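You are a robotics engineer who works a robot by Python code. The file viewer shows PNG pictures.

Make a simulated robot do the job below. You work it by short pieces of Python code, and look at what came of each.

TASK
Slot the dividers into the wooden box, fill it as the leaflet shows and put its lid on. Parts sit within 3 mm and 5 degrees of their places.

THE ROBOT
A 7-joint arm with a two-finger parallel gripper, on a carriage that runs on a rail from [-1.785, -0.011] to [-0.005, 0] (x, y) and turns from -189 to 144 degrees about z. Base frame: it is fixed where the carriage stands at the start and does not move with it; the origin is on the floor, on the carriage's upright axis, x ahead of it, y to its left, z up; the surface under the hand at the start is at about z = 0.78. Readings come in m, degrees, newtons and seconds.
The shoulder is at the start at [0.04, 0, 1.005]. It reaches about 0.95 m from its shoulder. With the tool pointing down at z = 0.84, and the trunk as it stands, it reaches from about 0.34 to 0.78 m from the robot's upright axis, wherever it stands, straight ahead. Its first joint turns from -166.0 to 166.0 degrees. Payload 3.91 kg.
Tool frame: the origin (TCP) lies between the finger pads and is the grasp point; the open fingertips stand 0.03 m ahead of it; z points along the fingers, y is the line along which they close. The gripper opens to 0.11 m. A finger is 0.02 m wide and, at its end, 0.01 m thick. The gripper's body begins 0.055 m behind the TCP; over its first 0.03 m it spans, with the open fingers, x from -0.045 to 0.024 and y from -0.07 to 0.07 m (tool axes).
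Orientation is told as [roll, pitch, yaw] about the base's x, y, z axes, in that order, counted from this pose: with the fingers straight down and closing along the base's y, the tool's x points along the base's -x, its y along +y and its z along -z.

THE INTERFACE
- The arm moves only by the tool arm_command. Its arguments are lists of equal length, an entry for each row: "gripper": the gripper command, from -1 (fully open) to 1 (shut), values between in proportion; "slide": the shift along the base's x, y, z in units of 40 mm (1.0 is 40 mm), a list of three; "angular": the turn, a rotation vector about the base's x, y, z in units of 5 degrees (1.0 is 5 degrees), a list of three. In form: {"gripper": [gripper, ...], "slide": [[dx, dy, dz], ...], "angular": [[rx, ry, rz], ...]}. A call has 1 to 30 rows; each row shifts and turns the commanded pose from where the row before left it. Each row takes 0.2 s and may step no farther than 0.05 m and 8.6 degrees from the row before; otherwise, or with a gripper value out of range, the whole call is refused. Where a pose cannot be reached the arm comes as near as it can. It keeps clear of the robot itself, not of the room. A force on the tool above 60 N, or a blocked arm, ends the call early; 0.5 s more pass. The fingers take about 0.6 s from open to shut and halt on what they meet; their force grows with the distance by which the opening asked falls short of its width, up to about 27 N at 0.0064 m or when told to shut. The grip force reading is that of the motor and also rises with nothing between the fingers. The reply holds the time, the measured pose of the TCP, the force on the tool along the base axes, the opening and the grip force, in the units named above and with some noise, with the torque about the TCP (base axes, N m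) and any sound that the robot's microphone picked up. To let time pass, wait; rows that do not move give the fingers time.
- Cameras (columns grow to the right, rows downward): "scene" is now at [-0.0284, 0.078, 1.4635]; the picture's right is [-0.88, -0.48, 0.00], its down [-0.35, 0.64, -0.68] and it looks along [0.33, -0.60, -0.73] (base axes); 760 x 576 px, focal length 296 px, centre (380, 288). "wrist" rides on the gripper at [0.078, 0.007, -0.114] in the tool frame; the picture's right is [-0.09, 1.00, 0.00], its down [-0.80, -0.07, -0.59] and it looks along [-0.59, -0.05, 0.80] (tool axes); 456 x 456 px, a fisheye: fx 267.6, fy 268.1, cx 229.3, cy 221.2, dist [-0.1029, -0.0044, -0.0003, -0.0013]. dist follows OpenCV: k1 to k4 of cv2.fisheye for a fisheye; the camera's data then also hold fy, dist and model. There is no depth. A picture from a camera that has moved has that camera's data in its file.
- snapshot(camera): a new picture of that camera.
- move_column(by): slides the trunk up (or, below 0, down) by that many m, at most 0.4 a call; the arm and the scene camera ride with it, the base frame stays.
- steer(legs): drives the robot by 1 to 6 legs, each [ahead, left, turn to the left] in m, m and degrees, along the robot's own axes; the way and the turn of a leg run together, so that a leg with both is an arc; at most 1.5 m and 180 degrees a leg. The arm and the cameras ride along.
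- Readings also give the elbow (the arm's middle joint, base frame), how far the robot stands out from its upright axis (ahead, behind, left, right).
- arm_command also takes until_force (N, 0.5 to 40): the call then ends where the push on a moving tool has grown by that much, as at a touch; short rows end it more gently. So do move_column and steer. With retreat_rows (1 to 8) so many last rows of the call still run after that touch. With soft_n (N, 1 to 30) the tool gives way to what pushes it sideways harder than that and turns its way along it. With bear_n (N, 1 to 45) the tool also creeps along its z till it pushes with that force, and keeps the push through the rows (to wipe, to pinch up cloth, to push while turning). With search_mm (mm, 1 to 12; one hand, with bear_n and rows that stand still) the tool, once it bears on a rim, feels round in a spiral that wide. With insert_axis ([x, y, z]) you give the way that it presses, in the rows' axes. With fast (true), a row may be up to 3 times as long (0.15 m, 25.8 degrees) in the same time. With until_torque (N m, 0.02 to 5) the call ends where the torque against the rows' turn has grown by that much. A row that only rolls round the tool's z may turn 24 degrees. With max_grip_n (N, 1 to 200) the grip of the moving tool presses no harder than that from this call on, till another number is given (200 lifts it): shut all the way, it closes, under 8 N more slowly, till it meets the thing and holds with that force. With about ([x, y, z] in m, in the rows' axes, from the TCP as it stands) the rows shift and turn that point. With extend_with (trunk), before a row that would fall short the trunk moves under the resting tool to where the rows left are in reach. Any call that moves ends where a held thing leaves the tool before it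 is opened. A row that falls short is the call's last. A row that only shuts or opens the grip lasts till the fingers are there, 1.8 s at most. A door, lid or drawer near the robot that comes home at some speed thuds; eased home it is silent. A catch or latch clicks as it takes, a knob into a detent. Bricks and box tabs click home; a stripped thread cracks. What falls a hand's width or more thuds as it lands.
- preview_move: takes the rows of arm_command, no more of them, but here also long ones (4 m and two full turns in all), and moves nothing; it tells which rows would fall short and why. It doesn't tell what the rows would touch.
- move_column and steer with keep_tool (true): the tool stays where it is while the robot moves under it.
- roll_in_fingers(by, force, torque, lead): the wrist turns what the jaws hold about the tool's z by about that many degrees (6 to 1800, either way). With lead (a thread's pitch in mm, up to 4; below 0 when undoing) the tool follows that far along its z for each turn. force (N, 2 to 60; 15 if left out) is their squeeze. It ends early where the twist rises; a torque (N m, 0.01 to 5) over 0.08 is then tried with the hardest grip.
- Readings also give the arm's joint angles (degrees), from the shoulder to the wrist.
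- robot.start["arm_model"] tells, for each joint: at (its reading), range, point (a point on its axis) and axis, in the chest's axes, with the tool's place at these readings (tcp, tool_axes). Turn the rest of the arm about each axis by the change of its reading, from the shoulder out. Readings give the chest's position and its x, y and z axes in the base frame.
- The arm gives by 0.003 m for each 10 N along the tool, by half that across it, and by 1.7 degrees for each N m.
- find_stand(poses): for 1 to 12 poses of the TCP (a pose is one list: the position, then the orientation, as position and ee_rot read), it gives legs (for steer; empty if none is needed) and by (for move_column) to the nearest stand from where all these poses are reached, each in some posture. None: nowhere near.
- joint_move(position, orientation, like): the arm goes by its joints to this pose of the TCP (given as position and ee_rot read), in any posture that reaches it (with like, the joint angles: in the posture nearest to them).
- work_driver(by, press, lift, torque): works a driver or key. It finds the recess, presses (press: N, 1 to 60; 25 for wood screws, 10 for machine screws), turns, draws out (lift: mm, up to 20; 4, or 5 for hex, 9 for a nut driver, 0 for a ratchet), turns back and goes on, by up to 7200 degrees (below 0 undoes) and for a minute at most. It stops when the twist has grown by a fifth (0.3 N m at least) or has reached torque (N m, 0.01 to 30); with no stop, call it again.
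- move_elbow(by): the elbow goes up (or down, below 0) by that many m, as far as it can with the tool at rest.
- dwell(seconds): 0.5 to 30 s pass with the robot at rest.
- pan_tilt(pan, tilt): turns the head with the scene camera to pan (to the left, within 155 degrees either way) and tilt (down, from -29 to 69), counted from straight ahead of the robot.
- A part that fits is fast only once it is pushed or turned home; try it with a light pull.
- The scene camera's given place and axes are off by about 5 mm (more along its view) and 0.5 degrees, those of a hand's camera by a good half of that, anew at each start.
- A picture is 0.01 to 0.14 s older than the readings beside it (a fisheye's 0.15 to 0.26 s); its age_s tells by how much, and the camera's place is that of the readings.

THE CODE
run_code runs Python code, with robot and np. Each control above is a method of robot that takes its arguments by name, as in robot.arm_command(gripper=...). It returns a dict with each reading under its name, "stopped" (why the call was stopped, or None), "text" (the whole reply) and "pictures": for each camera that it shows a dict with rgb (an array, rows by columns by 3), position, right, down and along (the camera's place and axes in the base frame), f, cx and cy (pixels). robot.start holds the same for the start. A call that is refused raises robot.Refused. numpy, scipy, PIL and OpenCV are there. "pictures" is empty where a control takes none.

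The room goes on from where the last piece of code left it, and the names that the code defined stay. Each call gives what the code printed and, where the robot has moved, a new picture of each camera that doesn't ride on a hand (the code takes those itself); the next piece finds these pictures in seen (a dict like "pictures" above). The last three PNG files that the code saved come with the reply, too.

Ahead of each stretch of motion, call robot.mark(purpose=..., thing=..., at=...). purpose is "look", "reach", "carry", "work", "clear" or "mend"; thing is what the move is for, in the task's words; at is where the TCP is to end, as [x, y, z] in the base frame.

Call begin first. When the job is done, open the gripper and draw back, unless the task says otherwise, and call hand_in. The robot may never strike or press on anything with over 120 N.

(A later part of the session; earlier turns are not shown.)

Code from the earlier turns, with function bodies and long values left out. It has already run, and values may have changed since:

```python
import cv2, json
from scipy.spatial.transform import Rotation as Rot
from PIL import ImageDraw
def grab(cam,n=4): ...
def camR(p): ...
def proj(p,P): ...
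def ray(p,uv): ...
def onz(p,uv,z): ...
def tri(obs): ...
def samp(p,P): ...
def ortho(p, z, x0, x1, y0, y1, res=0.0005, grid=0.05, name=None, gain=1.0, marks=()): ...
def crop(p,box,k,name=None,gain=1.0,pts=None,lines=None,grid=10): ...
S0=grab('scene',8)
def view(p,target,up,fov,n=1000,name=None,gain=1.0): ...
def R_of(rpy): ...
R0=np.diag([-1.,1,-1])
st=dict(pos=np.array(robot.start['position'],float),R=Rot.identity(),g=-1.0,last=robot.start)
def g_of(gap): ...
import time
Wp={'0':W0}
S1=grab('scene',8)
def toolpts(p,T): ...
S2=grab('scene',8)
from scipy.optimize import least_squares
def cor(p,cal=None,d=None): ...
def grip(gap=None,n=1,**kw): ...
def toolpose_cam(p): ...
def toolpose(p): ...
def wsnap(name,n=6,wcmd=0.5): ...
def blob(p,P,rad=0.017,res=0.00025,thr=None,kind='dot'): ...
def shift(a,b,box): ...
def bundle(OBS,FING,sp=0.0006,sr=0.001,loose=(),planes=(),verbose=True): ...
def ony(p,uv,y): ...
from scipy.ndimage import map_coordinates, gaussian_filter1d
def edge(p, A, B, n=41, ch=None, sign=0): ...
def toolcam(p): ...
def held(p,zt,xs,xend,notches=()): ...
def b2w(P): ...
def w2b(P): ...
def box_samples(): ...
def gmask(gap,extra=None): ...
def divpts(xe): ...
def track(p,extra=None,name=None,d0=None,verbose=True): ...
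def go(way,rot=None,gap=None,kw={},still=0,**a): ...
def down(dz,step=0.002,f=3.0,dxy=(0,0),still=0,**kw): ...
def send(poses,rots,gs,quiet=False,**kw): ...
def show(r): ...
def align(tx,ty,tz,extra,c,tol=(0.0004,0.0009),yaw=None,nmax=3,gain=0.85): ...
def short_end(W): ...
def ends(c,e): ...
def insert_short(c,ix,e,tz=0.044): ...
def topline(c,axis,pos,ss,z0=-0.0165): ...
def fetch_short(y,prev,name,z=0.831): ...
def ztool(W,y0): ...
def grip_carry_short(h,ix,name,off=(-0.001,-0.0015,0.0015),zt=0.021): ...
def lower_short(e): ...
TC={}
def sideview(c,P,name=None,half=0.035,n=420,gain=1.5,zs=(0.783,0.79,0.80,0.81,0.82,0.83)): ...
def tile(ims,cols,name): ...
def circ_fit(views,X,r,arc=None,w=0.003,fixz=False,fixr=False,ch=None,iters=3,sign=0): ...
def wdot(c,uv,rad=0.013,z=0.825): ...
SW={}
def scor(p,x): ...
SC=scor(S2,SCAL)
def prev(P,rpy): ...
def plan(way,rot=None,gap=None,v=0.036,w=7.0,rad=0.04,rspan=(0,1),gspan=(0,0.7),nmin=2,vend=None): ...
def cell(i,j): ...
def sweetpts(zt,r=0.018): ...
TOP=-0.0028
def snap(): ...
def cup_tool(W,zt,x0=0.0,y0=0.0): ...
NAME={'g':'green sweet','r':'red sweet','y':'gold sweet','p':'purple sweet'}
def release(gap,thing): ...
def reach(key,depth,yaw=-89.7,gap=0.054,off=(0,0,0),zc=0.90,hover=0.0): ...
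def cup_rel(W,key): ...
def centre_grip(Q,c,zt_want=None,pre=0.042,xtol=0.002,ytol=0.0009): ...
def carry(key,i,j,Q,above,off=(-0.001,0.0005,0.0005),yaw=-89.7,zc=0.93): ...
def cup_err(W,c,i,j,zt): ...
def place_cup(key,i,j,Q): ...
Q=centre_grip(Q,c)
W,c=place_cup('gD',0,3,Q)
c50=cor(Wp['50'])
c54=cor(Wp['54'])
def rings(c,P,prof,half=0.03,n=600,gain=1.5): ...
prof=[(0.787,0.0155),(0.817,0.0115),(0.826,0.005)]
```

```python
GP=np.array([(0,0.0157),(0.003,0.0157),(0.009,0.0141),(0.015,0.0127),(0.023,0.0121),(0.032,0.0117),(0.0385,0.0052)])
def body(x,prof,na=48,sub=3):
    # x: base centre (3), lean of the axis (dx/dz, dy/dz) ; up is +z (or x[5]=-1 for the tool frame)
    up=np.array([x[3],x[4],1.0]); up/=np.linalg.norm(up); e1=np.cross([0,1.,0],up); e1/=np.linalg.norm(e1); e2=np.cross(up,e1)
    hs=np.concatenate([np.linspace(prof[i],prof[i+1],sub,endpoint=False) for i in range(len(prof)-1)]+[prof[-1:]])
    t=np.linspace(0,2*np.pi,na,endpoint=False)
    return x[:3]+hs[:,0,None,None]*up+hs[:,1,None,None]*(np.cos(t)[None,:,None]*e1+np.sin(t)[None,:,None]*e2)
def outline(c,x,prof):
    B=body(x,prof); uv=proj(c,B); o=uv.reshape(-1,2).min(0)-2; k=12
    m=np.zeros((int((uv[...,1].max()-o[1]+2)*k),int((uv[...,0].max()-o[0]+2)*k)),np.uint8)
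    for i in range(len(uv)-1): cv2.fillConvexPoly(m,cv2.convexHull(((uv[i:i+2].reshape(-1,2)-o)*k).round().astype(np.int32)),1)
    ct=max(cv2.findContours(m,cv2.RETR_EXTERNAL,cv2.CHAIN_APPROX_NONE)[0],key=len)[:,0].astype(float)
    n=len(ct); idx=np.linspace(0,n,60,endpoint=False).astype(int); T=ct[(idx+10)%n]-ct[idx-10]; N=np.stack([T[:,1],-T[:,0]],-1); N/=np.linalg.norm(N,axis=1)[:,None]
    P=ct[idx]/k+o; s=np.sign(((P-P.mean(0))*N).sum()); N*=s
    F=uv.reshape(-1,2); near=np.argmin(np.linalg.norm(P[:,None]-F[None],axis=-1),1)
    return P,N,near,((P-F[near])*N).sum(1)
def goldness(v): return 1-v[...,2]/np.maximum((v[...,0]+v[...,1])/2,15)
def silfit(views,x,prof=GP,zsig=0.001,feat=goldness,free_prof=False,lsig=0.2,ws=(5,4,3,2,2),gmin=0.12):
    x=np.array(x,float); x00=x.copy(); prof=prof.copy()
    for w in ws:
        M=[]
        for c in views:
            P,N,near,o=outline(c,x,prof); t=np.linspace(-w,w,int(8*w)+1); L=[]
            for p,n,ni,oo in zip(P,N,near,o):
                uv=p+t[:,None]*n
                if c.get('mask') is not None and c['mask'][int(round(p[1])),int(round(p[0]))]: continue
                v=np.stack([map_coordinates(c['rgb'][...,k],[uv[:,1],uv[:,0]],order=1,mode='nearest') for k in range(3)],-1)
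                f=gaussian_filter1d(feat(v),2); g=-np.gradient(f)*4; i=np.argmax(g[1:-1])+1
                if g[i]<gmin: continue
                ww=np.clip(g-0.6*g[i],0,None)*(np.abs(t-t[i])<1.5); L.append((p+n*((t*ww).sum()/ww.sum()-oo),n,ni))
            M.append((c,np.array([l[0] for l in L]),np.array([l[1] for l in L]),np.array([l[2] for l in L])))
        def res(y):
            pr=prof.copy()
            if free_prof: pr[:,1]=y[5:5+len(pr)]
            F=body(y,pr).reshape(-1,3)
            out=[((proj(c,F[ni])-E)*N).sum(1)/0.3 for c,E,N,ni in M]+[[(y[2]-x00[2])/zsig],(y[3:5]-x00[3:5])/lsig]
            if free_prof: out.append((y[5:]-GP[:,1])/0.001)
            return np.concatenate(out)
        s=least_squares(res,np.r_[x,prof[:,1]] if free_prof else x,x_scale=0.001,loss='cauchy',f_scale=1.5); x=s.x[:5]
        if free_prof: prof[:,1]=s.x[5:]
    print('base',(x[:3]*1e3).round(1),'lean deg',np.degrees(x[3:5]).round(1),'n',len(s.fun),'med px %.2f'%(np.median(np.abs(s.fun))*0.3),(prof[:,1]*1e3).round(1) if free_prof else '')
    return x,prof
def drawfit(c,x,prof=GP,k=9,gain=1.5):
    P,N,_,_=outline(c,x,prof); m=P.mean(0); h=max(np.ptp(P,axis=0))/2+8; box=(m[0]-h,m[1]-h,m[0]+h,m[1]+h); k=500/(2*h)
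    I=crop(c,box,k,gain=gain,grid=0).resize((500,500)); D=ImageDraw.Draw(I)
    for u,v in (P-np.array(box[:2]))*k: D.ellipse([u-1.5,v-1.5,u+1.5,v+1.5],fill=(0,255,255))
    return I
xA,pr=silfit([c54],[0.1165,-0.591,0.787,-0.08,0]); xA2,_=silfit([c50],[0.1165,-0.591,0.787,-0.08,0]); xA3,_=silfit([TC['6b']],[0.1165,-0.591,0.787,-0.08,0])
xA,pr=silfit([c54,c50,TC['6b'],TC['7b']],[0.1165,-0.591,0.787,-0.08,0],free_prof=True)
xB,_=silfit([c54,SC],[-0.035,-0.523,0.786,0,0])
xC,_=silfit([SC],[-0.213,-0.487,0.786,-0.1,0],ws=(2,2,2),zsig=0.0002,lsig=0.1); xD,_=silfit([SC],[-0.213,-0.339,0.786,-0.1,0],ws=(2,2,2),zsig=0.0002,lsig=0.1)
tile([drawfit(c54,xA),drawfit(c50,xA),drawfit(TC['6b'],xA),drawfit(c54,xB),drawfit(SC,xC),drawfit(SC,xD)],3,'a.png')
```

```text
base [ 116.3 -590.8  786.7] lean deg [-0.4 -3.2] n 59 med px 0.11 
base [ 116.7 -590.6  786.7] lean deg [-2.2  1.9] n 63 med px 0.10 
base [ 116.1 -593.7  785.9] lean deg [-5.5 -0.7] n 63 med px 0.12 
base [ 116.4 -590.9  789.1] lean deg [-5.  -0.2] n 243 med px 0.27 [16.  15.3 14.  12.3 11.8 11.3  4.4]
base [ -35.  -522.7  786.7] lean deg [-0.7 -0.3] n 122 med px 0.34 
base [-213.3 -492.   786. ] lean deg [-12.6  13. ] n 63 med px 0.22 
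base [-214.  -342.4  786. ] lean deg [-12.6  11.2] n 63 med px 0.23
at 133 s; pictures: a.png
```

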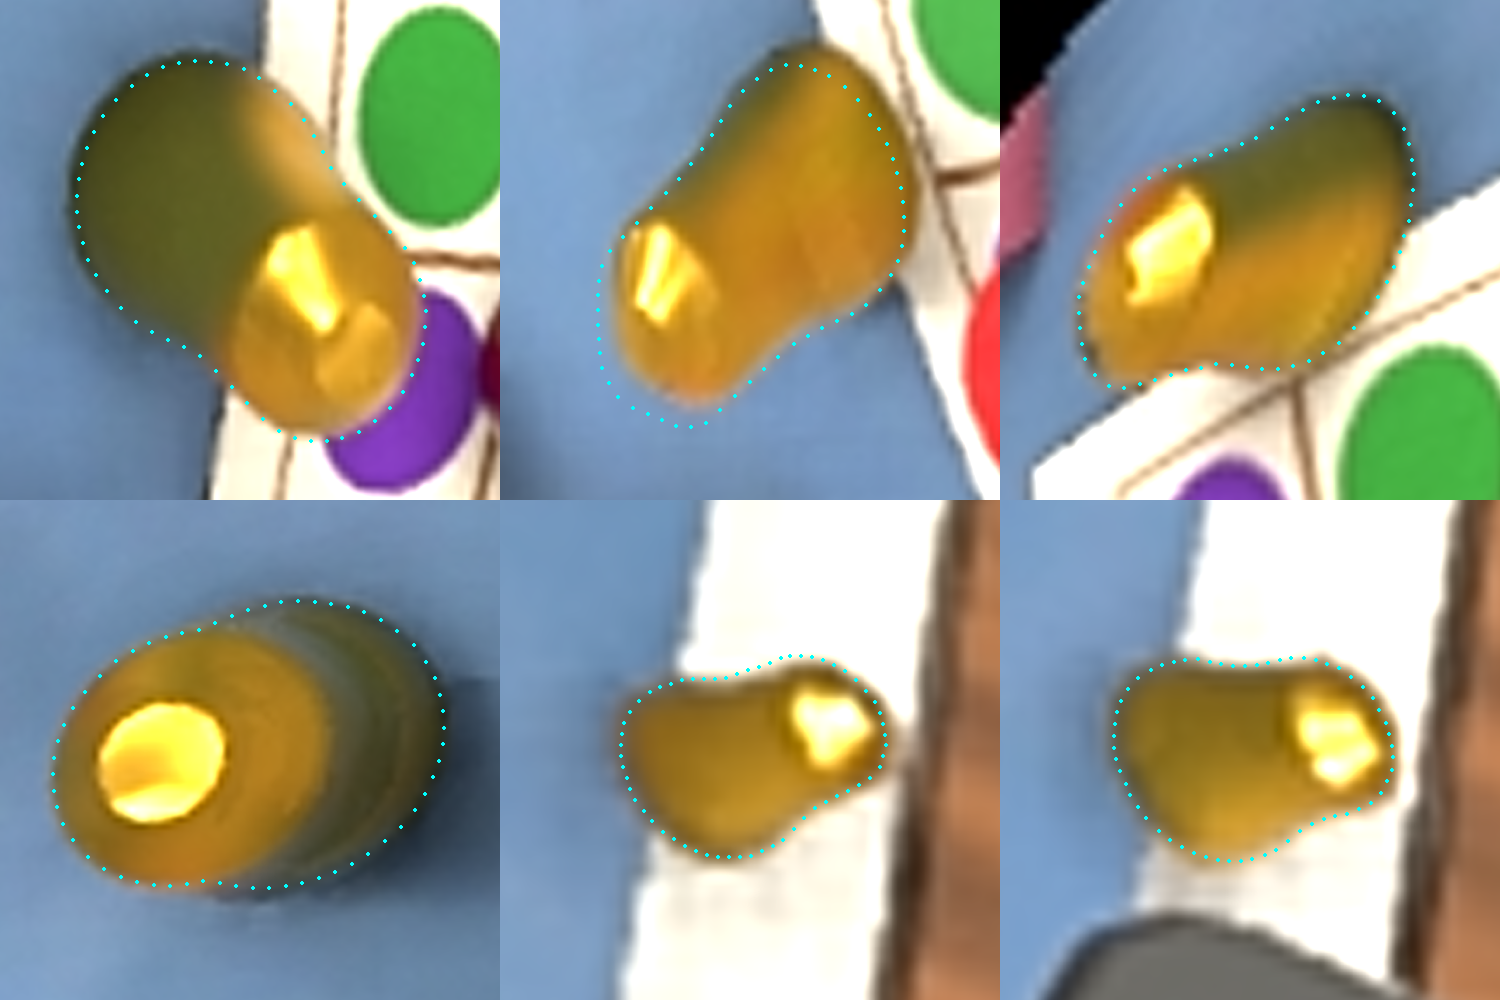

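```python
S3=grab('scene',6)
ims=[]
for S in(S0,S1,S2,S3):
    for box in((430,260,455,285),(538,333,563,358),(529,383,554,408),(480,390,505,415)):
        ims.append(crop(S,box,12,gain=1.3,grid=5))
tile(ims,4,'a.png')
```

```text
at 133 s; pictures: a.png
```

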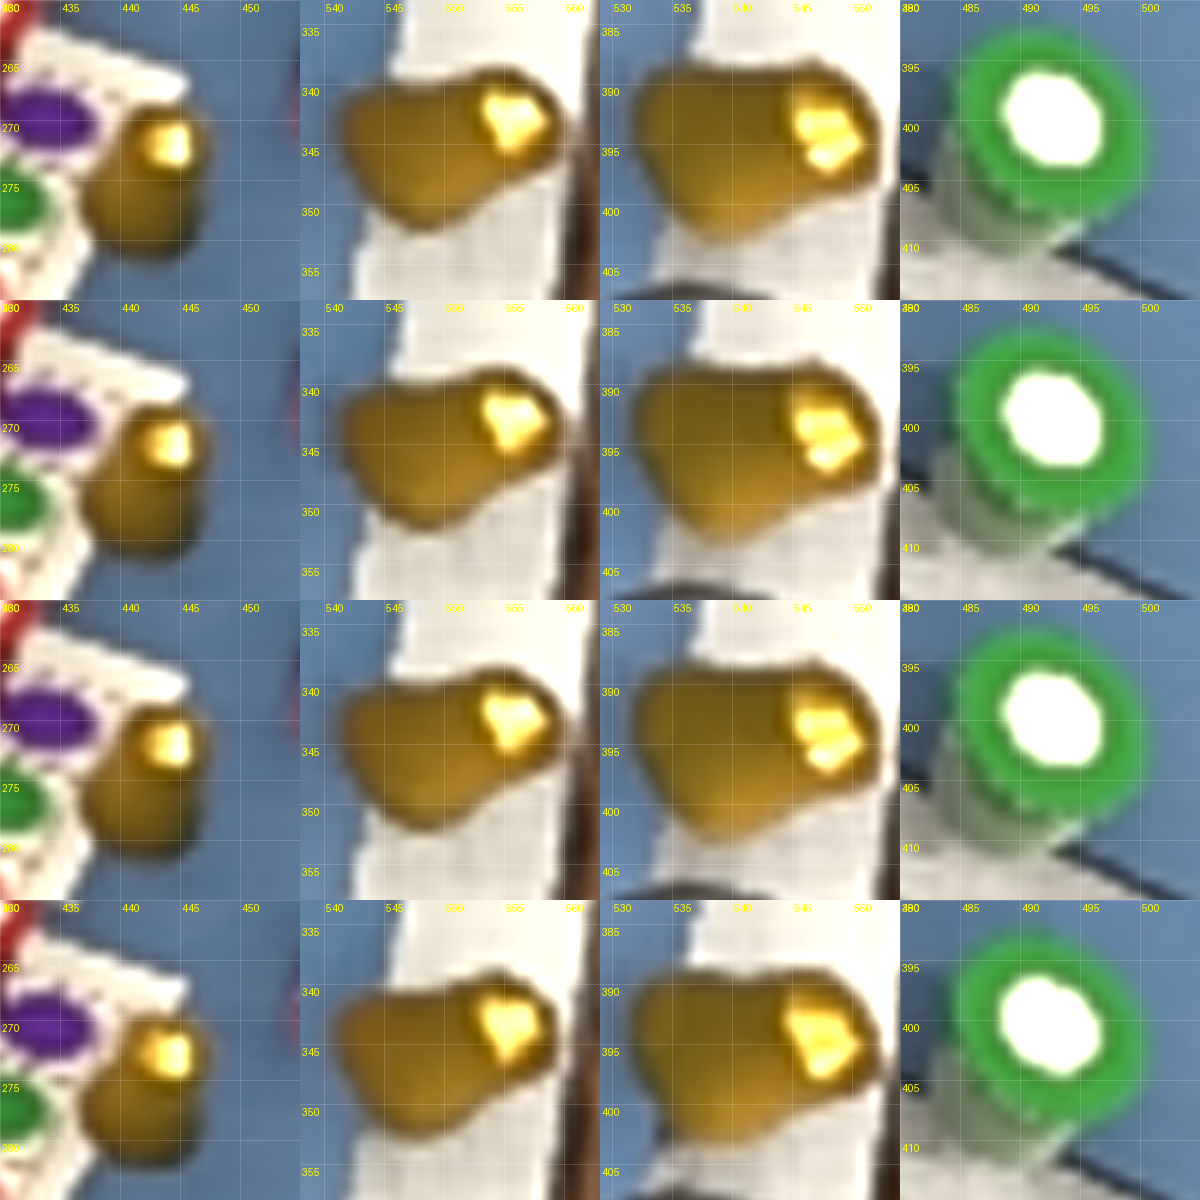

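```python
GP=np.array([(0,0.0159),(0.003,0.0156),(0.009,0.0140),(0.015,0.0125),(0.023,0.0119),(0.032,0.0115),(0.0385,0.0050)])
def Rlean(lx,ly,yaw=-89.7):
    up=np.array([lx,ly,1.0]); up/=np.linalg.norm(up); ax=np.cross([0,0,1.],up); s=np.linalg.norm(ax)
    return (Rot.from_rotvec(ax/s*np.arcsin(s)) if s>1e-9 else Rot.identity())*R_of([0,0,yaw]),up
def reach_gold(x,yaw=-89.7,gap=0.046,off=(0,0,0),zc=0.90,hover=0.0,hg=0.0275):
    Rg,up=Rlean(x[3],x[4],yaw); P=x[:3]+up*(hg+0.03)+np.array(off)
    robot.mark(purpose='reach',thing='gold sweet',at=P.tolist())
    p0=st['pos'].copy(); A=P+up*(zc-P[2])/up[2]; L=np.linalg.norm((A-p0)[:2])+(zc-p0[2])+(zc-P[2]-hover); s0=(0.872-p0[2])/L if p0[2]<0.872 else 0
    r=go([(p0[0],p0[1],zc),A,P+up*hover],rot=Rg,gap=gap,gspan=(s0+0.02,0.7),rspan=(s0+0.02,1-0.04/L),rad=0.03,still=2,vend=True,v=0.036)
    return snap()
def gold_rel(W,x,c=None,zsig=0.001,lsig=0.2,others=(),ws=(6,5,4,3,2,2),gmin=0.12):
    c=cor(W) if c is None else c; c['mask']=gmask(W['gap']+0.004)
    x,_=silfit([c]+list(others),x,prof=GP,zsig=zsig,lsig=lsig,ws=ws,gmin=gmin); drawfit(c,x,GP).save('b.png')
    up=np.array([x[3],x[4],1.0]); up/=np.linalg.norm(up); B=(x[:3]-c['t'])@c['Rt']; U=up@c['Rt']
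    print('tool frame: base',(B*1e3).round(1),'shoulder',((B+U*0.031)*1e3).round(1),'lean',np.degrees(U[:2]).round(1))
    return x,B,U,c
release(0.042,'green sweet')
xA=np.array([0.1164,-0.591,0.788,np.radians(-5.2),0])
W=reach_gold(xA,off=(-0.002,0.001,0)); crop(W,(0,0,456,260),2.5,'a.png',gain=1.3,grid=0)
xA,B,U,c=gold_rel(W,xA)
```

```text
t 136.6 pos [0.1111, -0.5927, 0.8445] cmd [0.1092, -0.59, 0.8453] rot [5.2, -0.1, -89.6] F [0.4, -0.5, -0.8] T [0.01, 0.02, 0.01] gap 0.046 gf 0.0  {'mean force': [-0.31, -0.16, 0.04]}
57 camtool [ 0.1113 -0.5922  0.8444] [ 5.210e+00 -6.000e-02 -8.967e+01] read-cmd [ 1.9 -2.7 -0.8] cam-cmd [ 2.1 -2.2 -0.9]
base [ 116.3 -591.   788.5] lean deg [-4.9 -0. ] n 57 med px 0.14 
tool frame: base [ 0.1  0.4 56.8] shoulder [ 0.   0.6 25.8] lean [-0.1  0.3]
at 137 s; pictures: scene, a.png, b.png
```

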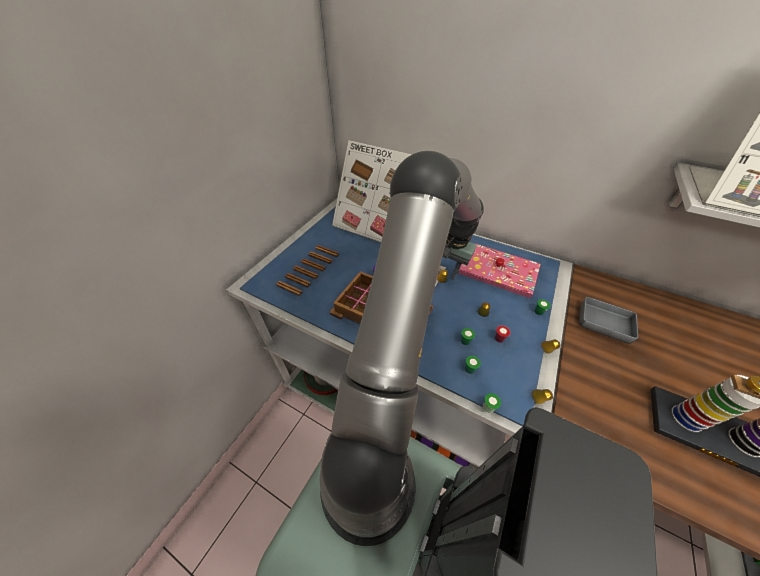

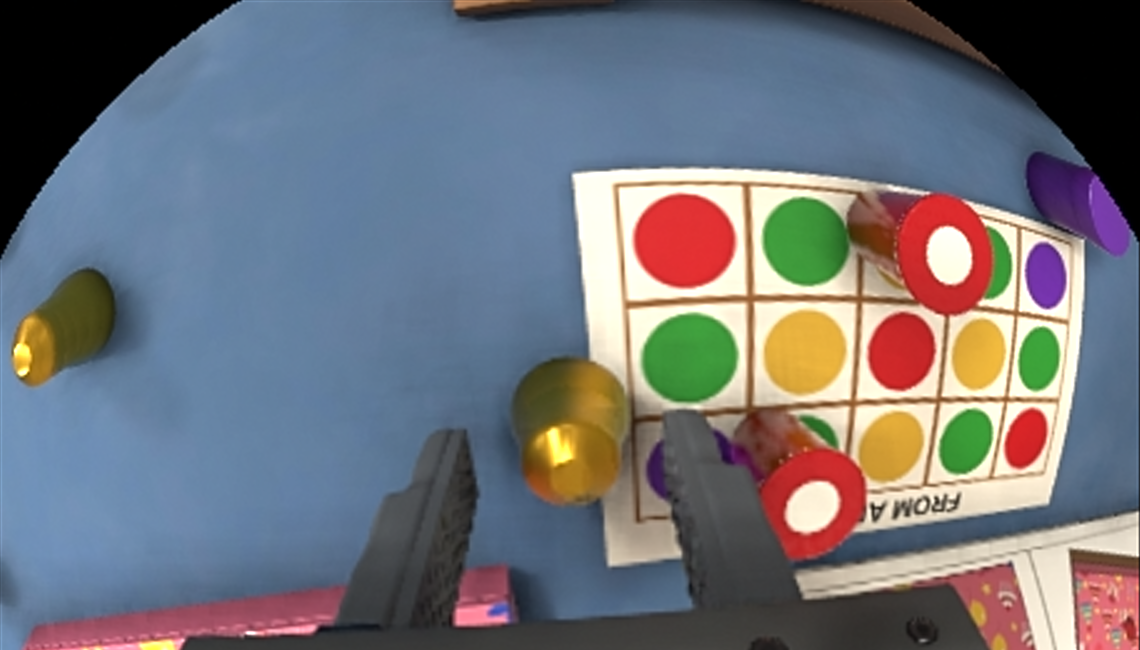

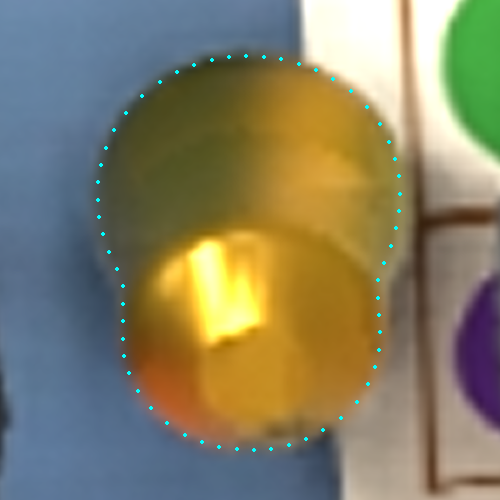

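```python
def grip_gold(x,B,U,c):
    S=B+U*0.031; Q=centre_grip(np.array([S[0],S[1],B[2]]),c,zt_want=0.0572,pre=0.034)
    W=snap(); x,B,U,c=gold_rel(W,x,ws=(3,2,2),zsig=0.0007); return B,U
def carry_gold(i,j,B,U,above=0.029,off=(-0.001,0.0,0.0005),yaw=-89.7,zc=0.93):
    Rt0=R_of([0,0,yaw]).as_matrix()@R0; u=Rt0@U; ax=np.cross(u,[0,0,1.]); Rg=R_of([0,0,yaw])
    if np.linalg.norm(ax)>0.025: Rg=Rot.from_rotvec(ax)*Rg
    Rt=Rg.as_matrix()@R0
    tgt=b2w(cell(i,j)+[0,0,-0.0413+above])-Rt@B+np.array(off)
    robot.mark(purpose='carry',thing='gold sweet',at=(tgt-[0,0,above]).tolist())
    p0=st['pos'].copy(); L=np.linalg.norm((tgt-p0)[:2])+(zc-p0[2])+(zc-tgt[2])
    r=go([(p0[0],p0[1],zc),(tgt[0],tgt[1],zc),tgt],rot=Rg,rspan=(0.03/L,1-0.04/L),rad=0.035,still=2,vend=True,v=0.035)
    W=snap(); c=track(W,sweetpts(0.018)); crop(W,(0,0,456,260),3,'a.png',gain=1.4,grid=0)
    er=gold_err(c,i,j,B,U); return W,c,er
def gold_err(c,i,j,B,U):
    u=c['Rt']@U; x=np.r_[c['t']+c['Rt']@B,u[0]/u[2],u[1]/u[2]]; drawfit(c,x,GP,gain=1.8).save('c.png')
    er=w2b(x[:3])-cell(i,j); print('base err',(er*1e3).round(1),'lean',np.degrees(x[3:]).round(1)); return er
B,U=grip_gold(xA,B,U,c)
W,c,er=carry_gold(0,2,B,U)
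```

```text
t 138.7 pos [0.1111, -0.5927, 0.8445] cmd [0.1092, -0.59, 0.8453] rot [5.2, -0.1, -89.6] F [0.0, 0.3, 0.0] T [0.01, 0.02, 0.04] gap 0.024 gf 8.4  {'mean force': [-0.04, 0.13, 0.0]}
58 camtool [ 0.1113 -0.5922  0.8444] [ 5.200e+00 -6.000e-02 -8.967e+01] read-cmd [ 1.9 -2.7 -0.8] cam-cmd [ 2.1 -2.2 -0.8]
base [ 115.5 -591.2  788.2] lean deg [-4.5 -0.3] n 42 med px 0.13 
tool frame: base [-0.1 -0.3 57. ] shoulder [-0.3  0.1 26. ] lean [-0.3  0.8]
t 142.1 pos [0.2254, -0.4327, 0.8796] cmd [0.2214, -0.4309, 0.8774] rot [0.0, 0.1, -89.8] F [-0.9, -0.1, -0.6] T [-0.04, 0.02, 0.02] gap 0.024 gf 8.1  {'mean force': [-0.05, -0.53, -0.08]}
59 camtool [ 0.2253 -0.4308  0.8779] [-5.00e-02  2.00e-01 -8.98e+01] read-cmd [ 4.  -1.8  2.2] cam-cmd [3.9 0.  0.6]
track n 141 rms 0.07 tool [ 0.2234 -0.4303  0.879 ] rpy [-4.000e-02 -1.200e-01 -8.982e+01] inbox mm [  1.38 -42.45  46.8 ] tool-cmd [2.  0.5 1.6] bias [-0.02  0.21]
base err [  1.    0.4 -10.2] lean [ 0.8 -0.2]
at 142 s; pictures: scene, b.png, a.png, c.png
```

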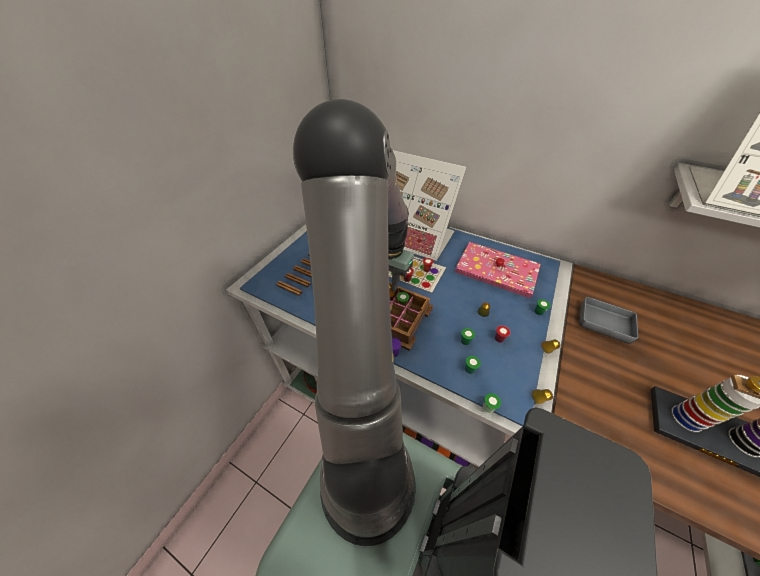

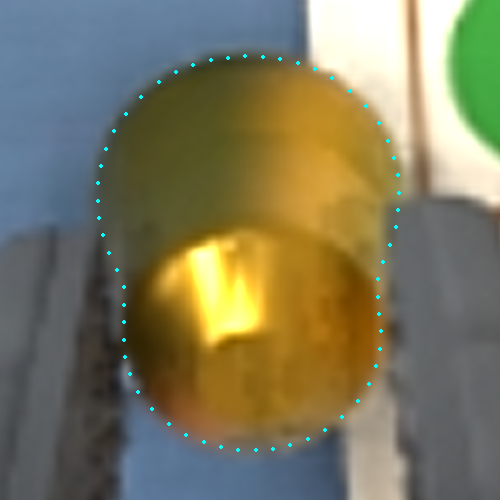

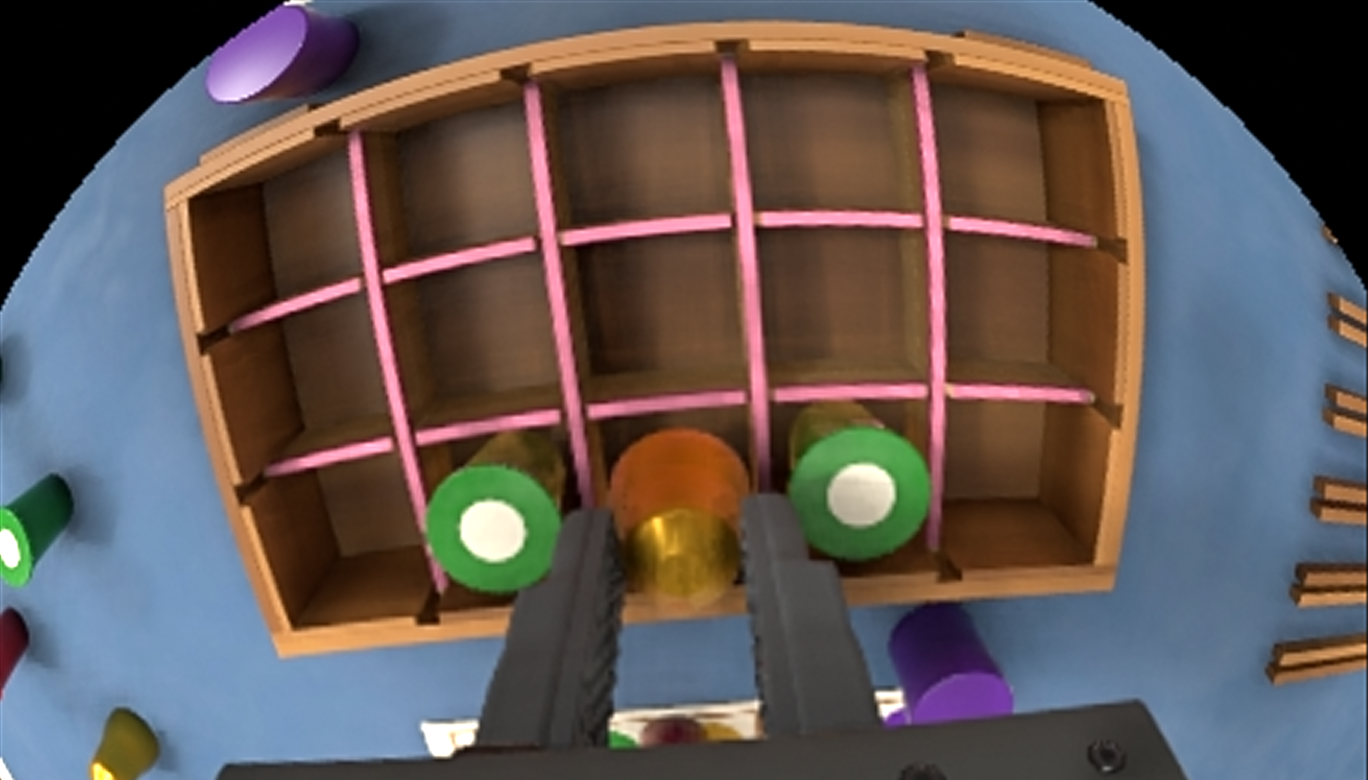

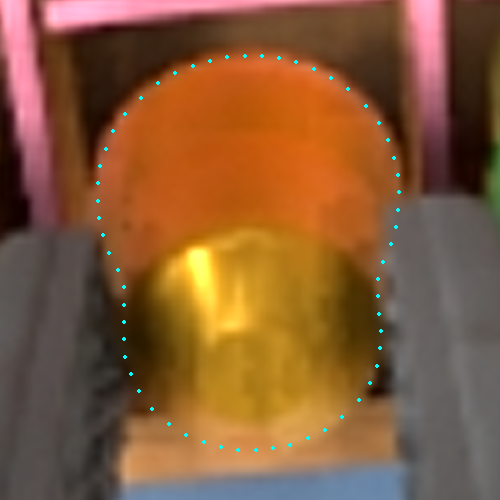

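```python
q=toolcam(Wp['51'])
for uv in((268,164),(278,163.7),(283,165.5),(287,173),(291.3,185),(301.5,186.5),(183.5,172),(172,172),(167,177),(162.5,196),(150.5,199.5)):
    d=ray(q,np.array(uv,float)); P=q['position']+d*(0.0102-q['position'][0])/d[0]; print(uv,'thick %.1f'%(abs(P[1])*1e3-24.55),'z %.1f'%(P[2]*1e3))
def lower_gold(er,i,j,B,U):
    p0=st['pos'].copy(); h=er[2]+0.0413; d=-er[:2]*0.9
    P=[p0+[d[0]*0.7,d[1]*0.7,-0.003],p0+[d[0],d[1],-0.008]]+[p0+[d[0],d[1],-z] for z in np.arange(0.012,h+0.006,0.004)]
    r=send(P,[st['R']]*len(P),[1]*len(P),until_force=2.5)
    W=snap(); c=track(W,sweetpts(0.018)); er=gold_err(c,i,j,B,U); crop(W,(110,110,350,250),5,'a.png',gain=1.5,grid=0); return W,c,er
def check(c,cells):
    for i,j,k in cells:
        P=b2w(cell(i,j)+[0,0,TOP-0.0002])
        if k=='p': x,e=circ_fit([c],P,0.016,fixz=True,w=0.004)
        else:
            Q,d=blob(c,P,rad=0.013); x,e=circ_fit([c],Q,0.0081,fixz=True,ch=(0,0,1))
        print('cell',i,j,k,((w2b(x[:3])-cell(i,j))[:2]*1e3).round(1),'dia %.1f'%(x[3]*2e3),'fit %.2f'%e)
check(c,[(0,1,'g'),(0,3,'g')])
W,c,er=lower_gold(er,0,2,B,U)
check(c,[(0,1,'g'),(0,3,'g')])
```

```text
(268, 164) thick 0.9 z 30.0
(278, 163.7) thick 6.9 z 29.6
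(283, 165.5) thick 9.4 z 26.7
(287, 173) thick 9.8 z 16.6
(291.3, 185) thick 9.3 z 2.8
(301.5, 186.5) thick 14.2 z 0.6
(183.5, 172) thick 0.6 z 29.0
(172, 172) thick 8.2 z 31.0
(167, 177) thick 10.1 z 24.7
(162.5, 196) thick 8.1 z 2.5
(150.5, 199.5) thick 14.3 z 0.2
cell 0 1 g [-0.5  0. ] dia 16.0 fit 0.04
cell 0 3 g [-0.1 -0.8] dia 16.0 fit 0.05
t 144.4 pos [0.2239, -0.4334, 0.8497] cmd [0.2205, -0.4312, 0.8497] rot [0.0, 0.1, -89.8] F [-0.7, 0.2, 1.2] T [0.03, 0.0, 0.0] gap 0.024 gf 7.9 STOP stopped in row 9: the force on the tool changed by as much as was asked; th {}
60 camtool [ 0.223  -0.4337  0.8499] [-1.100e-01  4.000e-02 -8.974e+01] read-cmd [ 3.4 -2.2  0. ] cam-cmd [ 2.6 -2.5  0.2]
track n 130 rms 0.07 tool [ 0.2228 -0.4314  0.8497] rpy [ -0.11  -0.12 -89.85] inbox mm [  0.78 -43.55  17.55] tool-cmd [ 2.4 -0.2  0. ] bias [-0.06  0.22]
base err [  0.3  -0.7 -39.4] lean [ 0.9 -0.2]
cell 0 1 g [-0.6  0.1] dia 16.1 fit 0.06
cell 0 3 g [-0.  -0.7] dia 16.0 fit 0.05
at 144 s; pictures: scene, c.png, a.png
```

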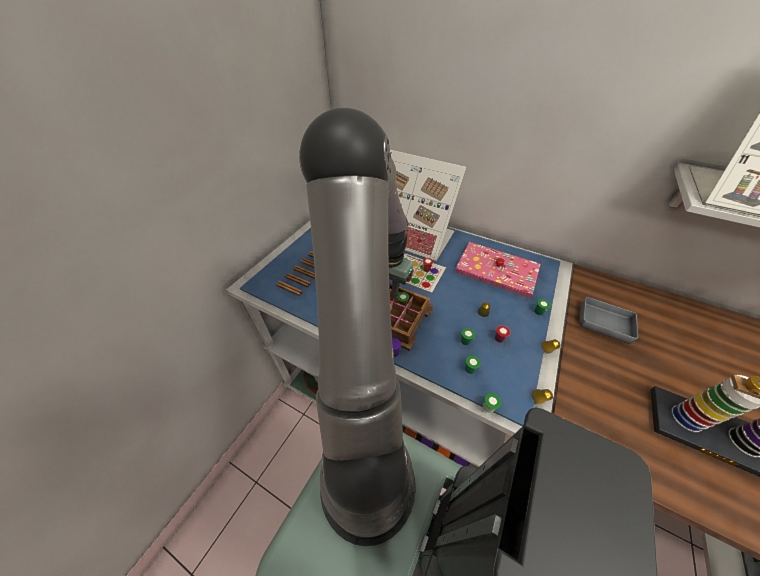

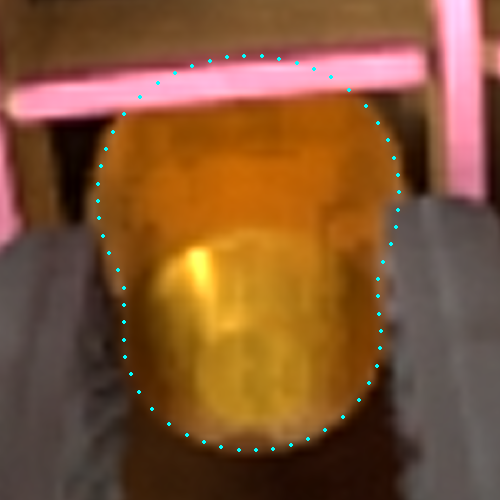

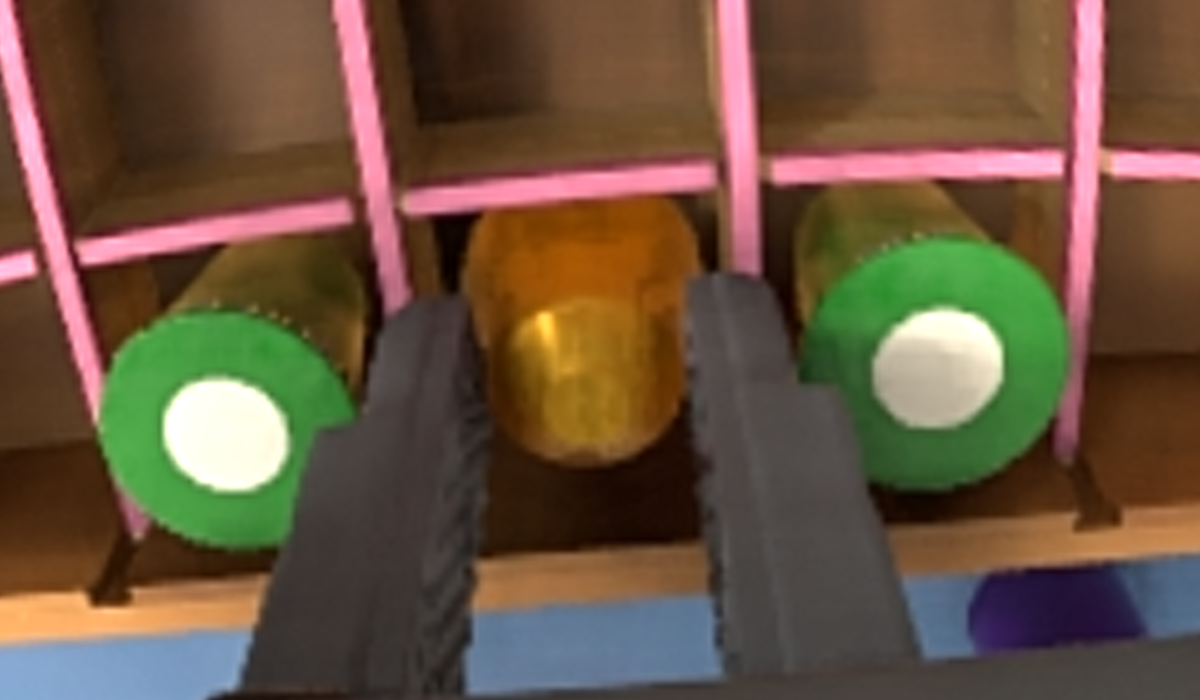

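```python
Wpre=W
r=release(0.0278,'gold sweet'); show(r)
W=snap(); c=track(W,sweetpts(0.018))
tile([crop(Wpre,(195,130,260,215),9,gain=1.8,grid=5),crop(W,(195,130,260,215),9,gain=1.8,grid=5)],2,'a.png')
print(shift(Wpre,W,(212,165,242,205)),shift(Wpre,W,(120,20,330,100)))
check(c,[(0,1,'g'),(0,3,'g')])
```

```text
t 145.3 pos [0.2238, -0.4333, 0.8497] cmd [0.2205, -0.4312, 0.8497] rot [0.0, 0.1, -89.8] F [0.7, -0.1, 0.6] T [-0.01, -0.02, 0.0] gap 0.0281 gf 0.1  {'mean force': [-0.03, -0.07, 0.62]}
61 camtool [ 0.223  -0.4336  0.85  ] [-1.300e-01  4.000e-02 -8.975e+01] read-cmd [ 3.3 -2.1  0. ] cam-cmd [ 2.5 -2.4  0.3]
track n 132 rms 0.07 tool [ 0.2233 -0.4314  0.8499] rpy [ -0.1   -0.18 -89.83] inbox mm [  1.27 -43.52  17.71] tool-cmd [ 2.8 -0.2  0.2] bias [-0.04  0.24]
[-1.53 -1.13] [-0.59  0.05]
cell 0 1 g [4.  0.2] dia 16.0 fit 0.06
cell 0 3 g [-2.6 -0.7] dia 16.0 fit 0.06
at 145 s; pictures: scene, a.png
```

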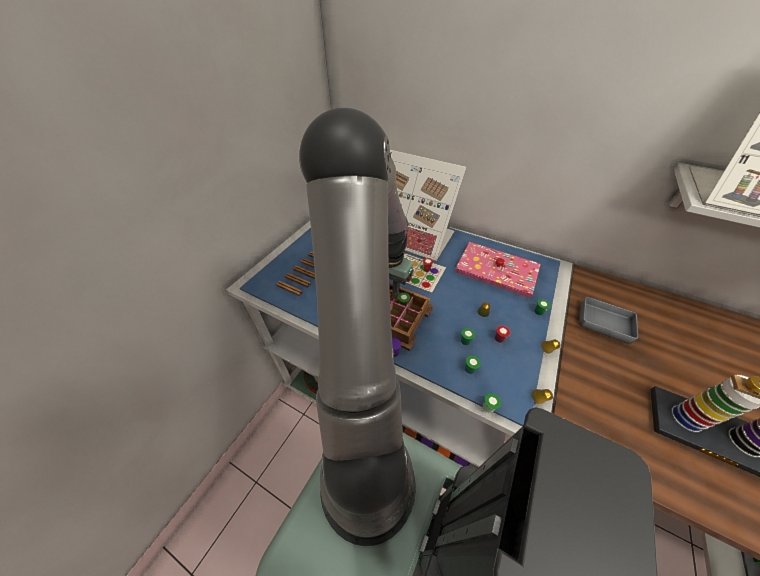

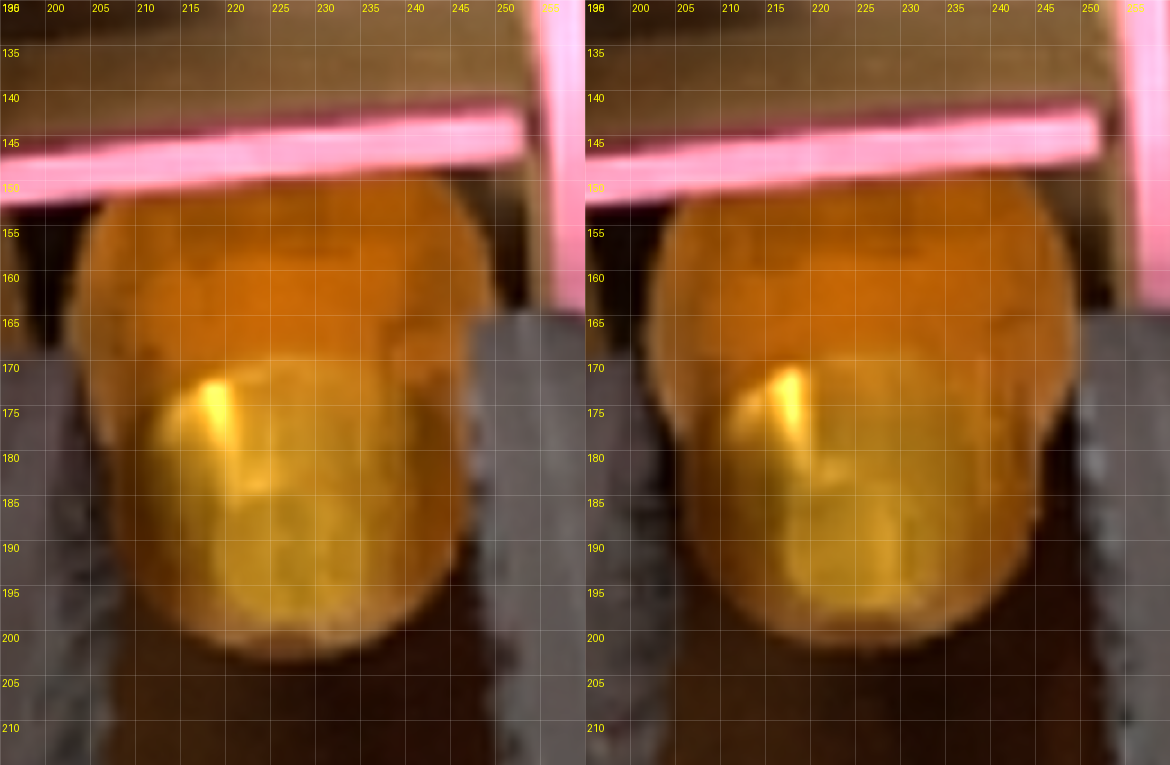

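```python
crop(W,(110,110,350,250),5,'a.png',gain=1.5,grid=0)
time.sleep(1.0)
W2_=snap(); c=track(W2_,sweetpts(0.018)); check(c,[(0,1,'g'),(0,3,'g')])
crop(W2_,(110,110,350,250),5,'b.png',gain=1.5,grid=0)
print(r['text'])
```

```text
62 camtool [ 0.223  -0.4336  0.85  ] [-1.300e-01  4.000e-02 -8.975e+01] read-cmd [ 3.3 -2.1  0. ] cam-cmd [ 2.5 -2.4  0.3]
track n 132 rms 0.07 tool [ 0.2233 -0.4314  0.8499] rpy [ -0.1   -0.19 -89.83] inbox mm [  1.27 -43.52  17.71] tool-cmd [ 2.8 -0.2  0.2] bias [-0.04  0.24]
cell 0 1 g [4.  0.2] dia 16.0 fit 0.06
cell 0 3 g [-2.6 -0.7] dia 16.0 fit 0.05
clock: 145.3
position: [0.2238, -0.4333, 0.8497]
ee_rot: [0.0, 0.1, -89.8]
ft_force: [0.7, -0.1, 0.6]
mean force: [-0.03, -0.07, 0.62]
wrist_torque: [-0.01, -0.02, 0.0]
finger_gap: 0.0281
grasp_force: 0.1
joint angles: [54.2, 30.8, -15.8, 112.7, 13.1, 38.3, 11.6]
elbow: [0.1665, -0.1898, 1.3182]
joints allow a turn about the tool's z of: [200.0, -250.0]
trunk travel left (down, up): [-0.453, 0.137]
robot x, y, heading: [0.0015, -0.0028, -0.0]
stands out: [0.28, 1.995, 0.22, 0.487]
chest position: [-0.0015, 0.0005, 1.0068]
chest axes: [[1.0, 0.0, 0.0], [0.0, 1.0, 0.0], [0.0, 0.0, 1.0]]
head pan, tilt: [-61.4, 47.1]
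at 145 s; pictures: a.png, b.png
```

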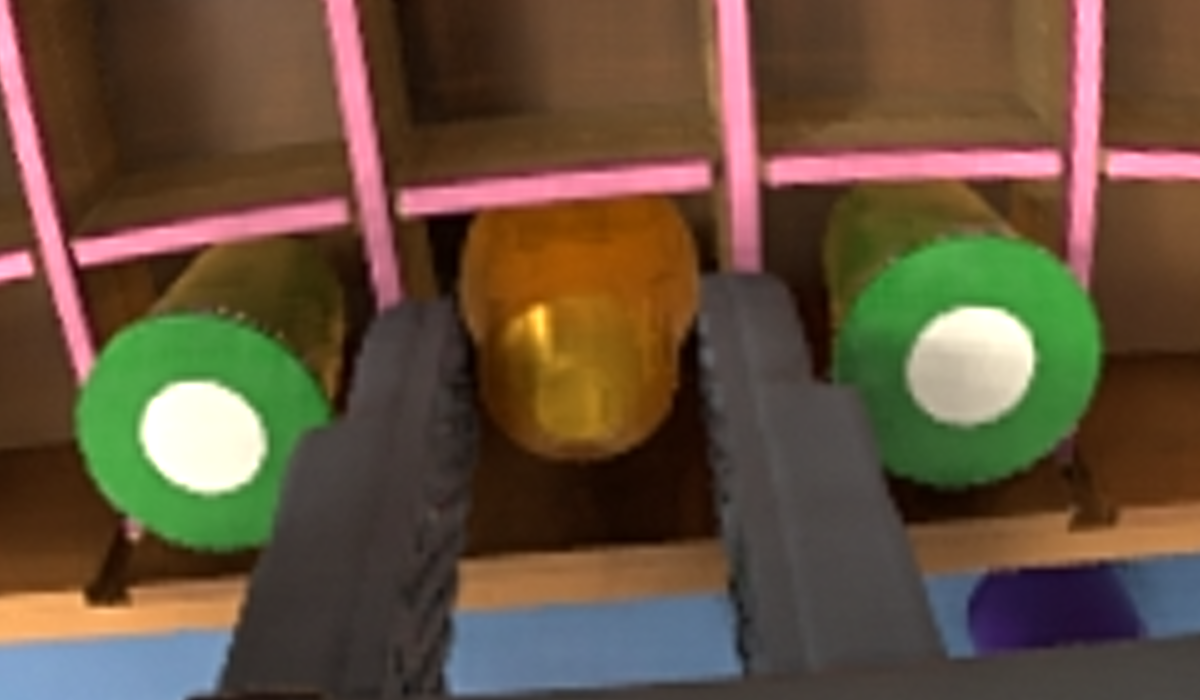

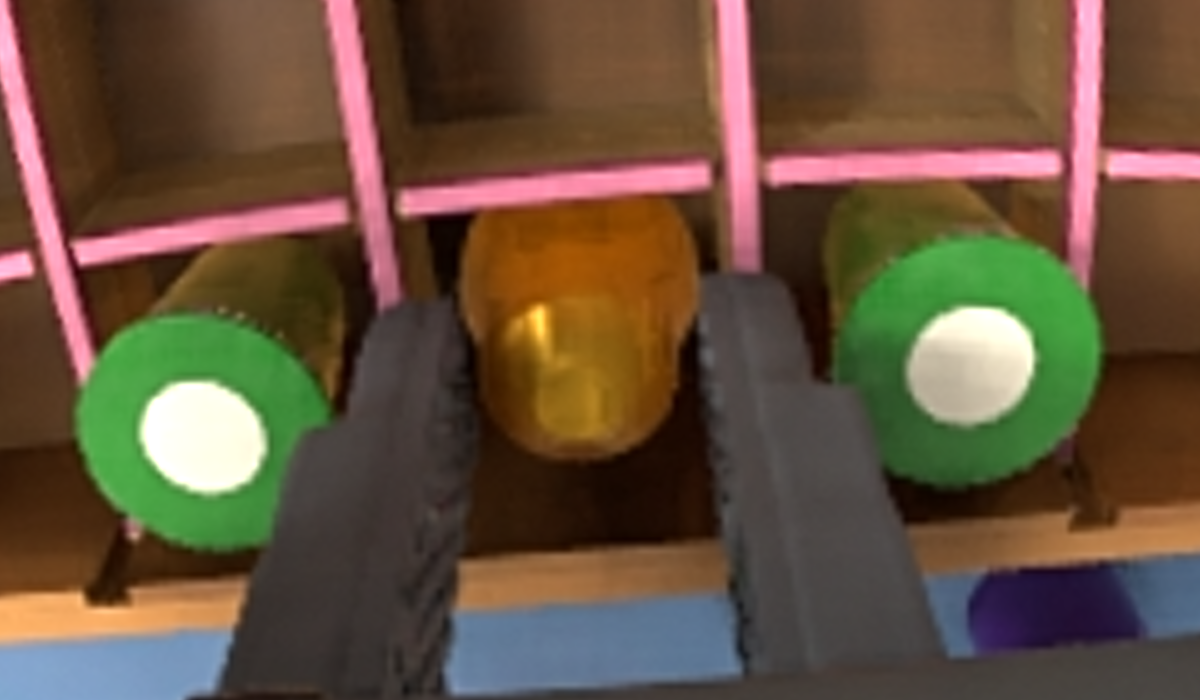

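```python
robot.mark(purpose='mend',thing='green sweet',at=b2w([0.0705,-0.0431,0.022]).tolist())
p0=st['pos'].copy(); T=b2w([0.080,-0.0431,0.0225])+[-0.0012,0.0005,0]
r=go([p0+[0,0,0.036],T+[0,0,0.032],T],gap=0.0,gspan=(0.22,0.6),rad=0.015,v=0.02,vend=True,still=2)
W=snap(); c=track(W); check(c,[(0,1,'g'),(0,3,'g')]); crop(W,(40,90,330,255),4.5,'a.png',gain=1.5,grid=0)
```

```text
t 148.2 pos [0.3029, -0.4324, 0.8531] cmd [0.3008, -0.4301, 0.8547] rot [-0.2, 0.1, -89.8] F [0.2, 0.0, 0.0] T [0.02, -0.02, -0.03] gap 0.0009 gf 0.1  {'mean force': [0.15, -0.23, 0.0]}
63 camtool [ 0.3027 -0.4319  0.853 ] [ -0.36   0.15 -89.68] read-cmd [ 2.1 -2.3 -1.6] cam-cmd [ 1.9 -1.9 -1.7]
track n 128 rms 0.07 tool [ 0.3033 -0.4305  0.854 ] rpy [ -0.3   -0.2  -89.79] inbox mm [ 81.32 -42.99  21.79] tool-cmd [ 2.5 -0.4 -0.7] bias [0.02 0.17]
cell 0 1 g [4.5 0.1] dia 16.1 fit 0.06
cell 0 3 g [-2.2 -0.8] dia 16.1 fit 0.04
at 148 s; pictures: scene, a.png
```

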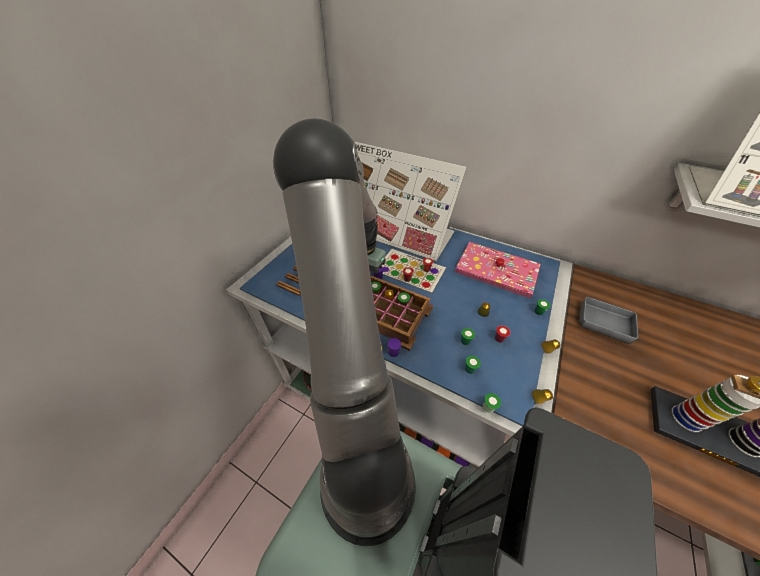

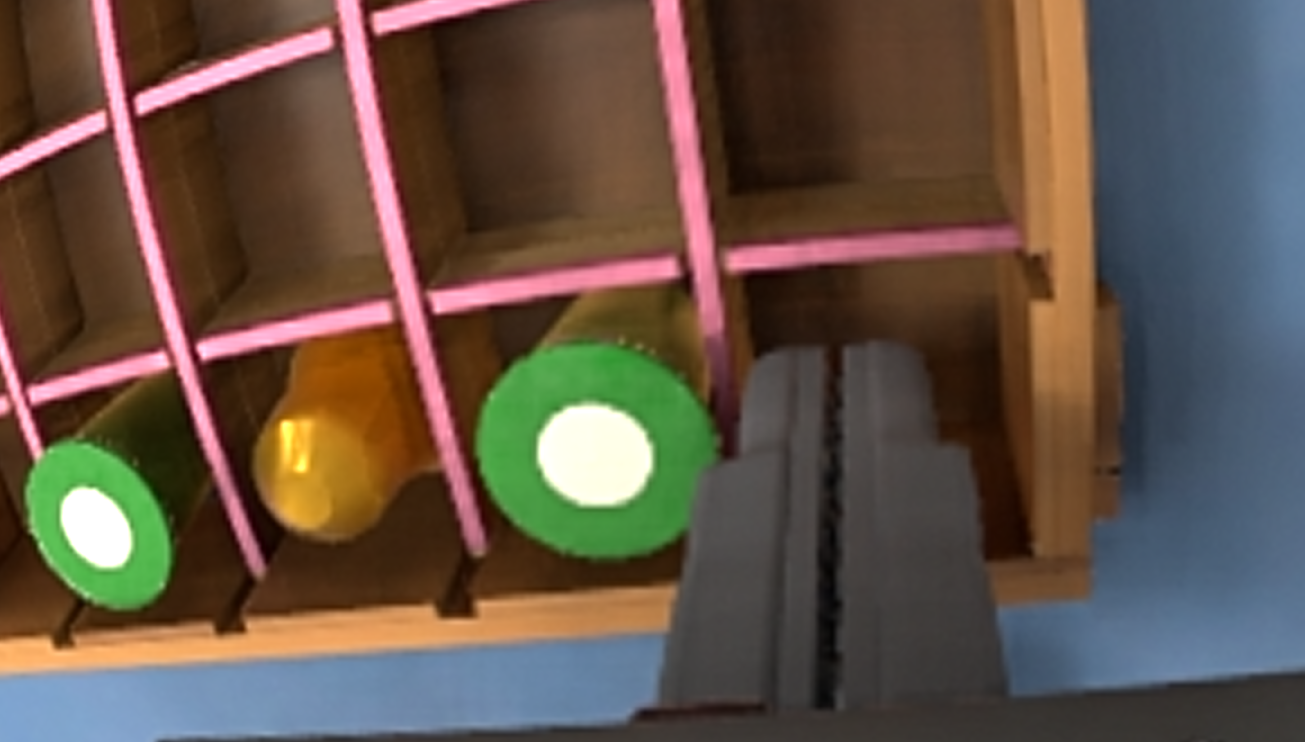

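```python
r=go([st['pos']+[-0.008,0,0]],v=0.002,still=2)
W=snap(); c=track(W); check(c,[(0,1,'g')]); crop(W,(40,90,330,255),4.5,'a.png',gain=1.5,grid=0)
```

```text
t 150.1 pos [0.2965, -0.4318, 0.8555] cmd [0.2928, -0.4301, 0.8547] rot [-0.2, 0.1, -89.8] F [0.5, 0.2, 0.2] T [0.02, -0.01, -0.01] gap 0.0009 gf 0.0  {'mean force': [-0.19, -0.35, -0.17]}
64 camtool [ 0.2952 -0.4319  0.8555] [-2.800e-01  8.000e-02 -8.983e+01] read-cmd [ 3.7 -1.7  0.8] cam-cmd [ 2.3 -1.8  0.8]
track n 137 rms 0.07 tool [ 0.2955 -0.4301  0.8559] rpy [ -0.26  -0.24 -89.81] inbox mm [ 73.49 -42.54  23.71] tool-cmd [2.7 0.  1.2] bias [0.01 0.26]
cell 0 1 g [2.5 0.1] dia 16.1 fit 0.07
at 150 s; pictures: scene, a.png
```

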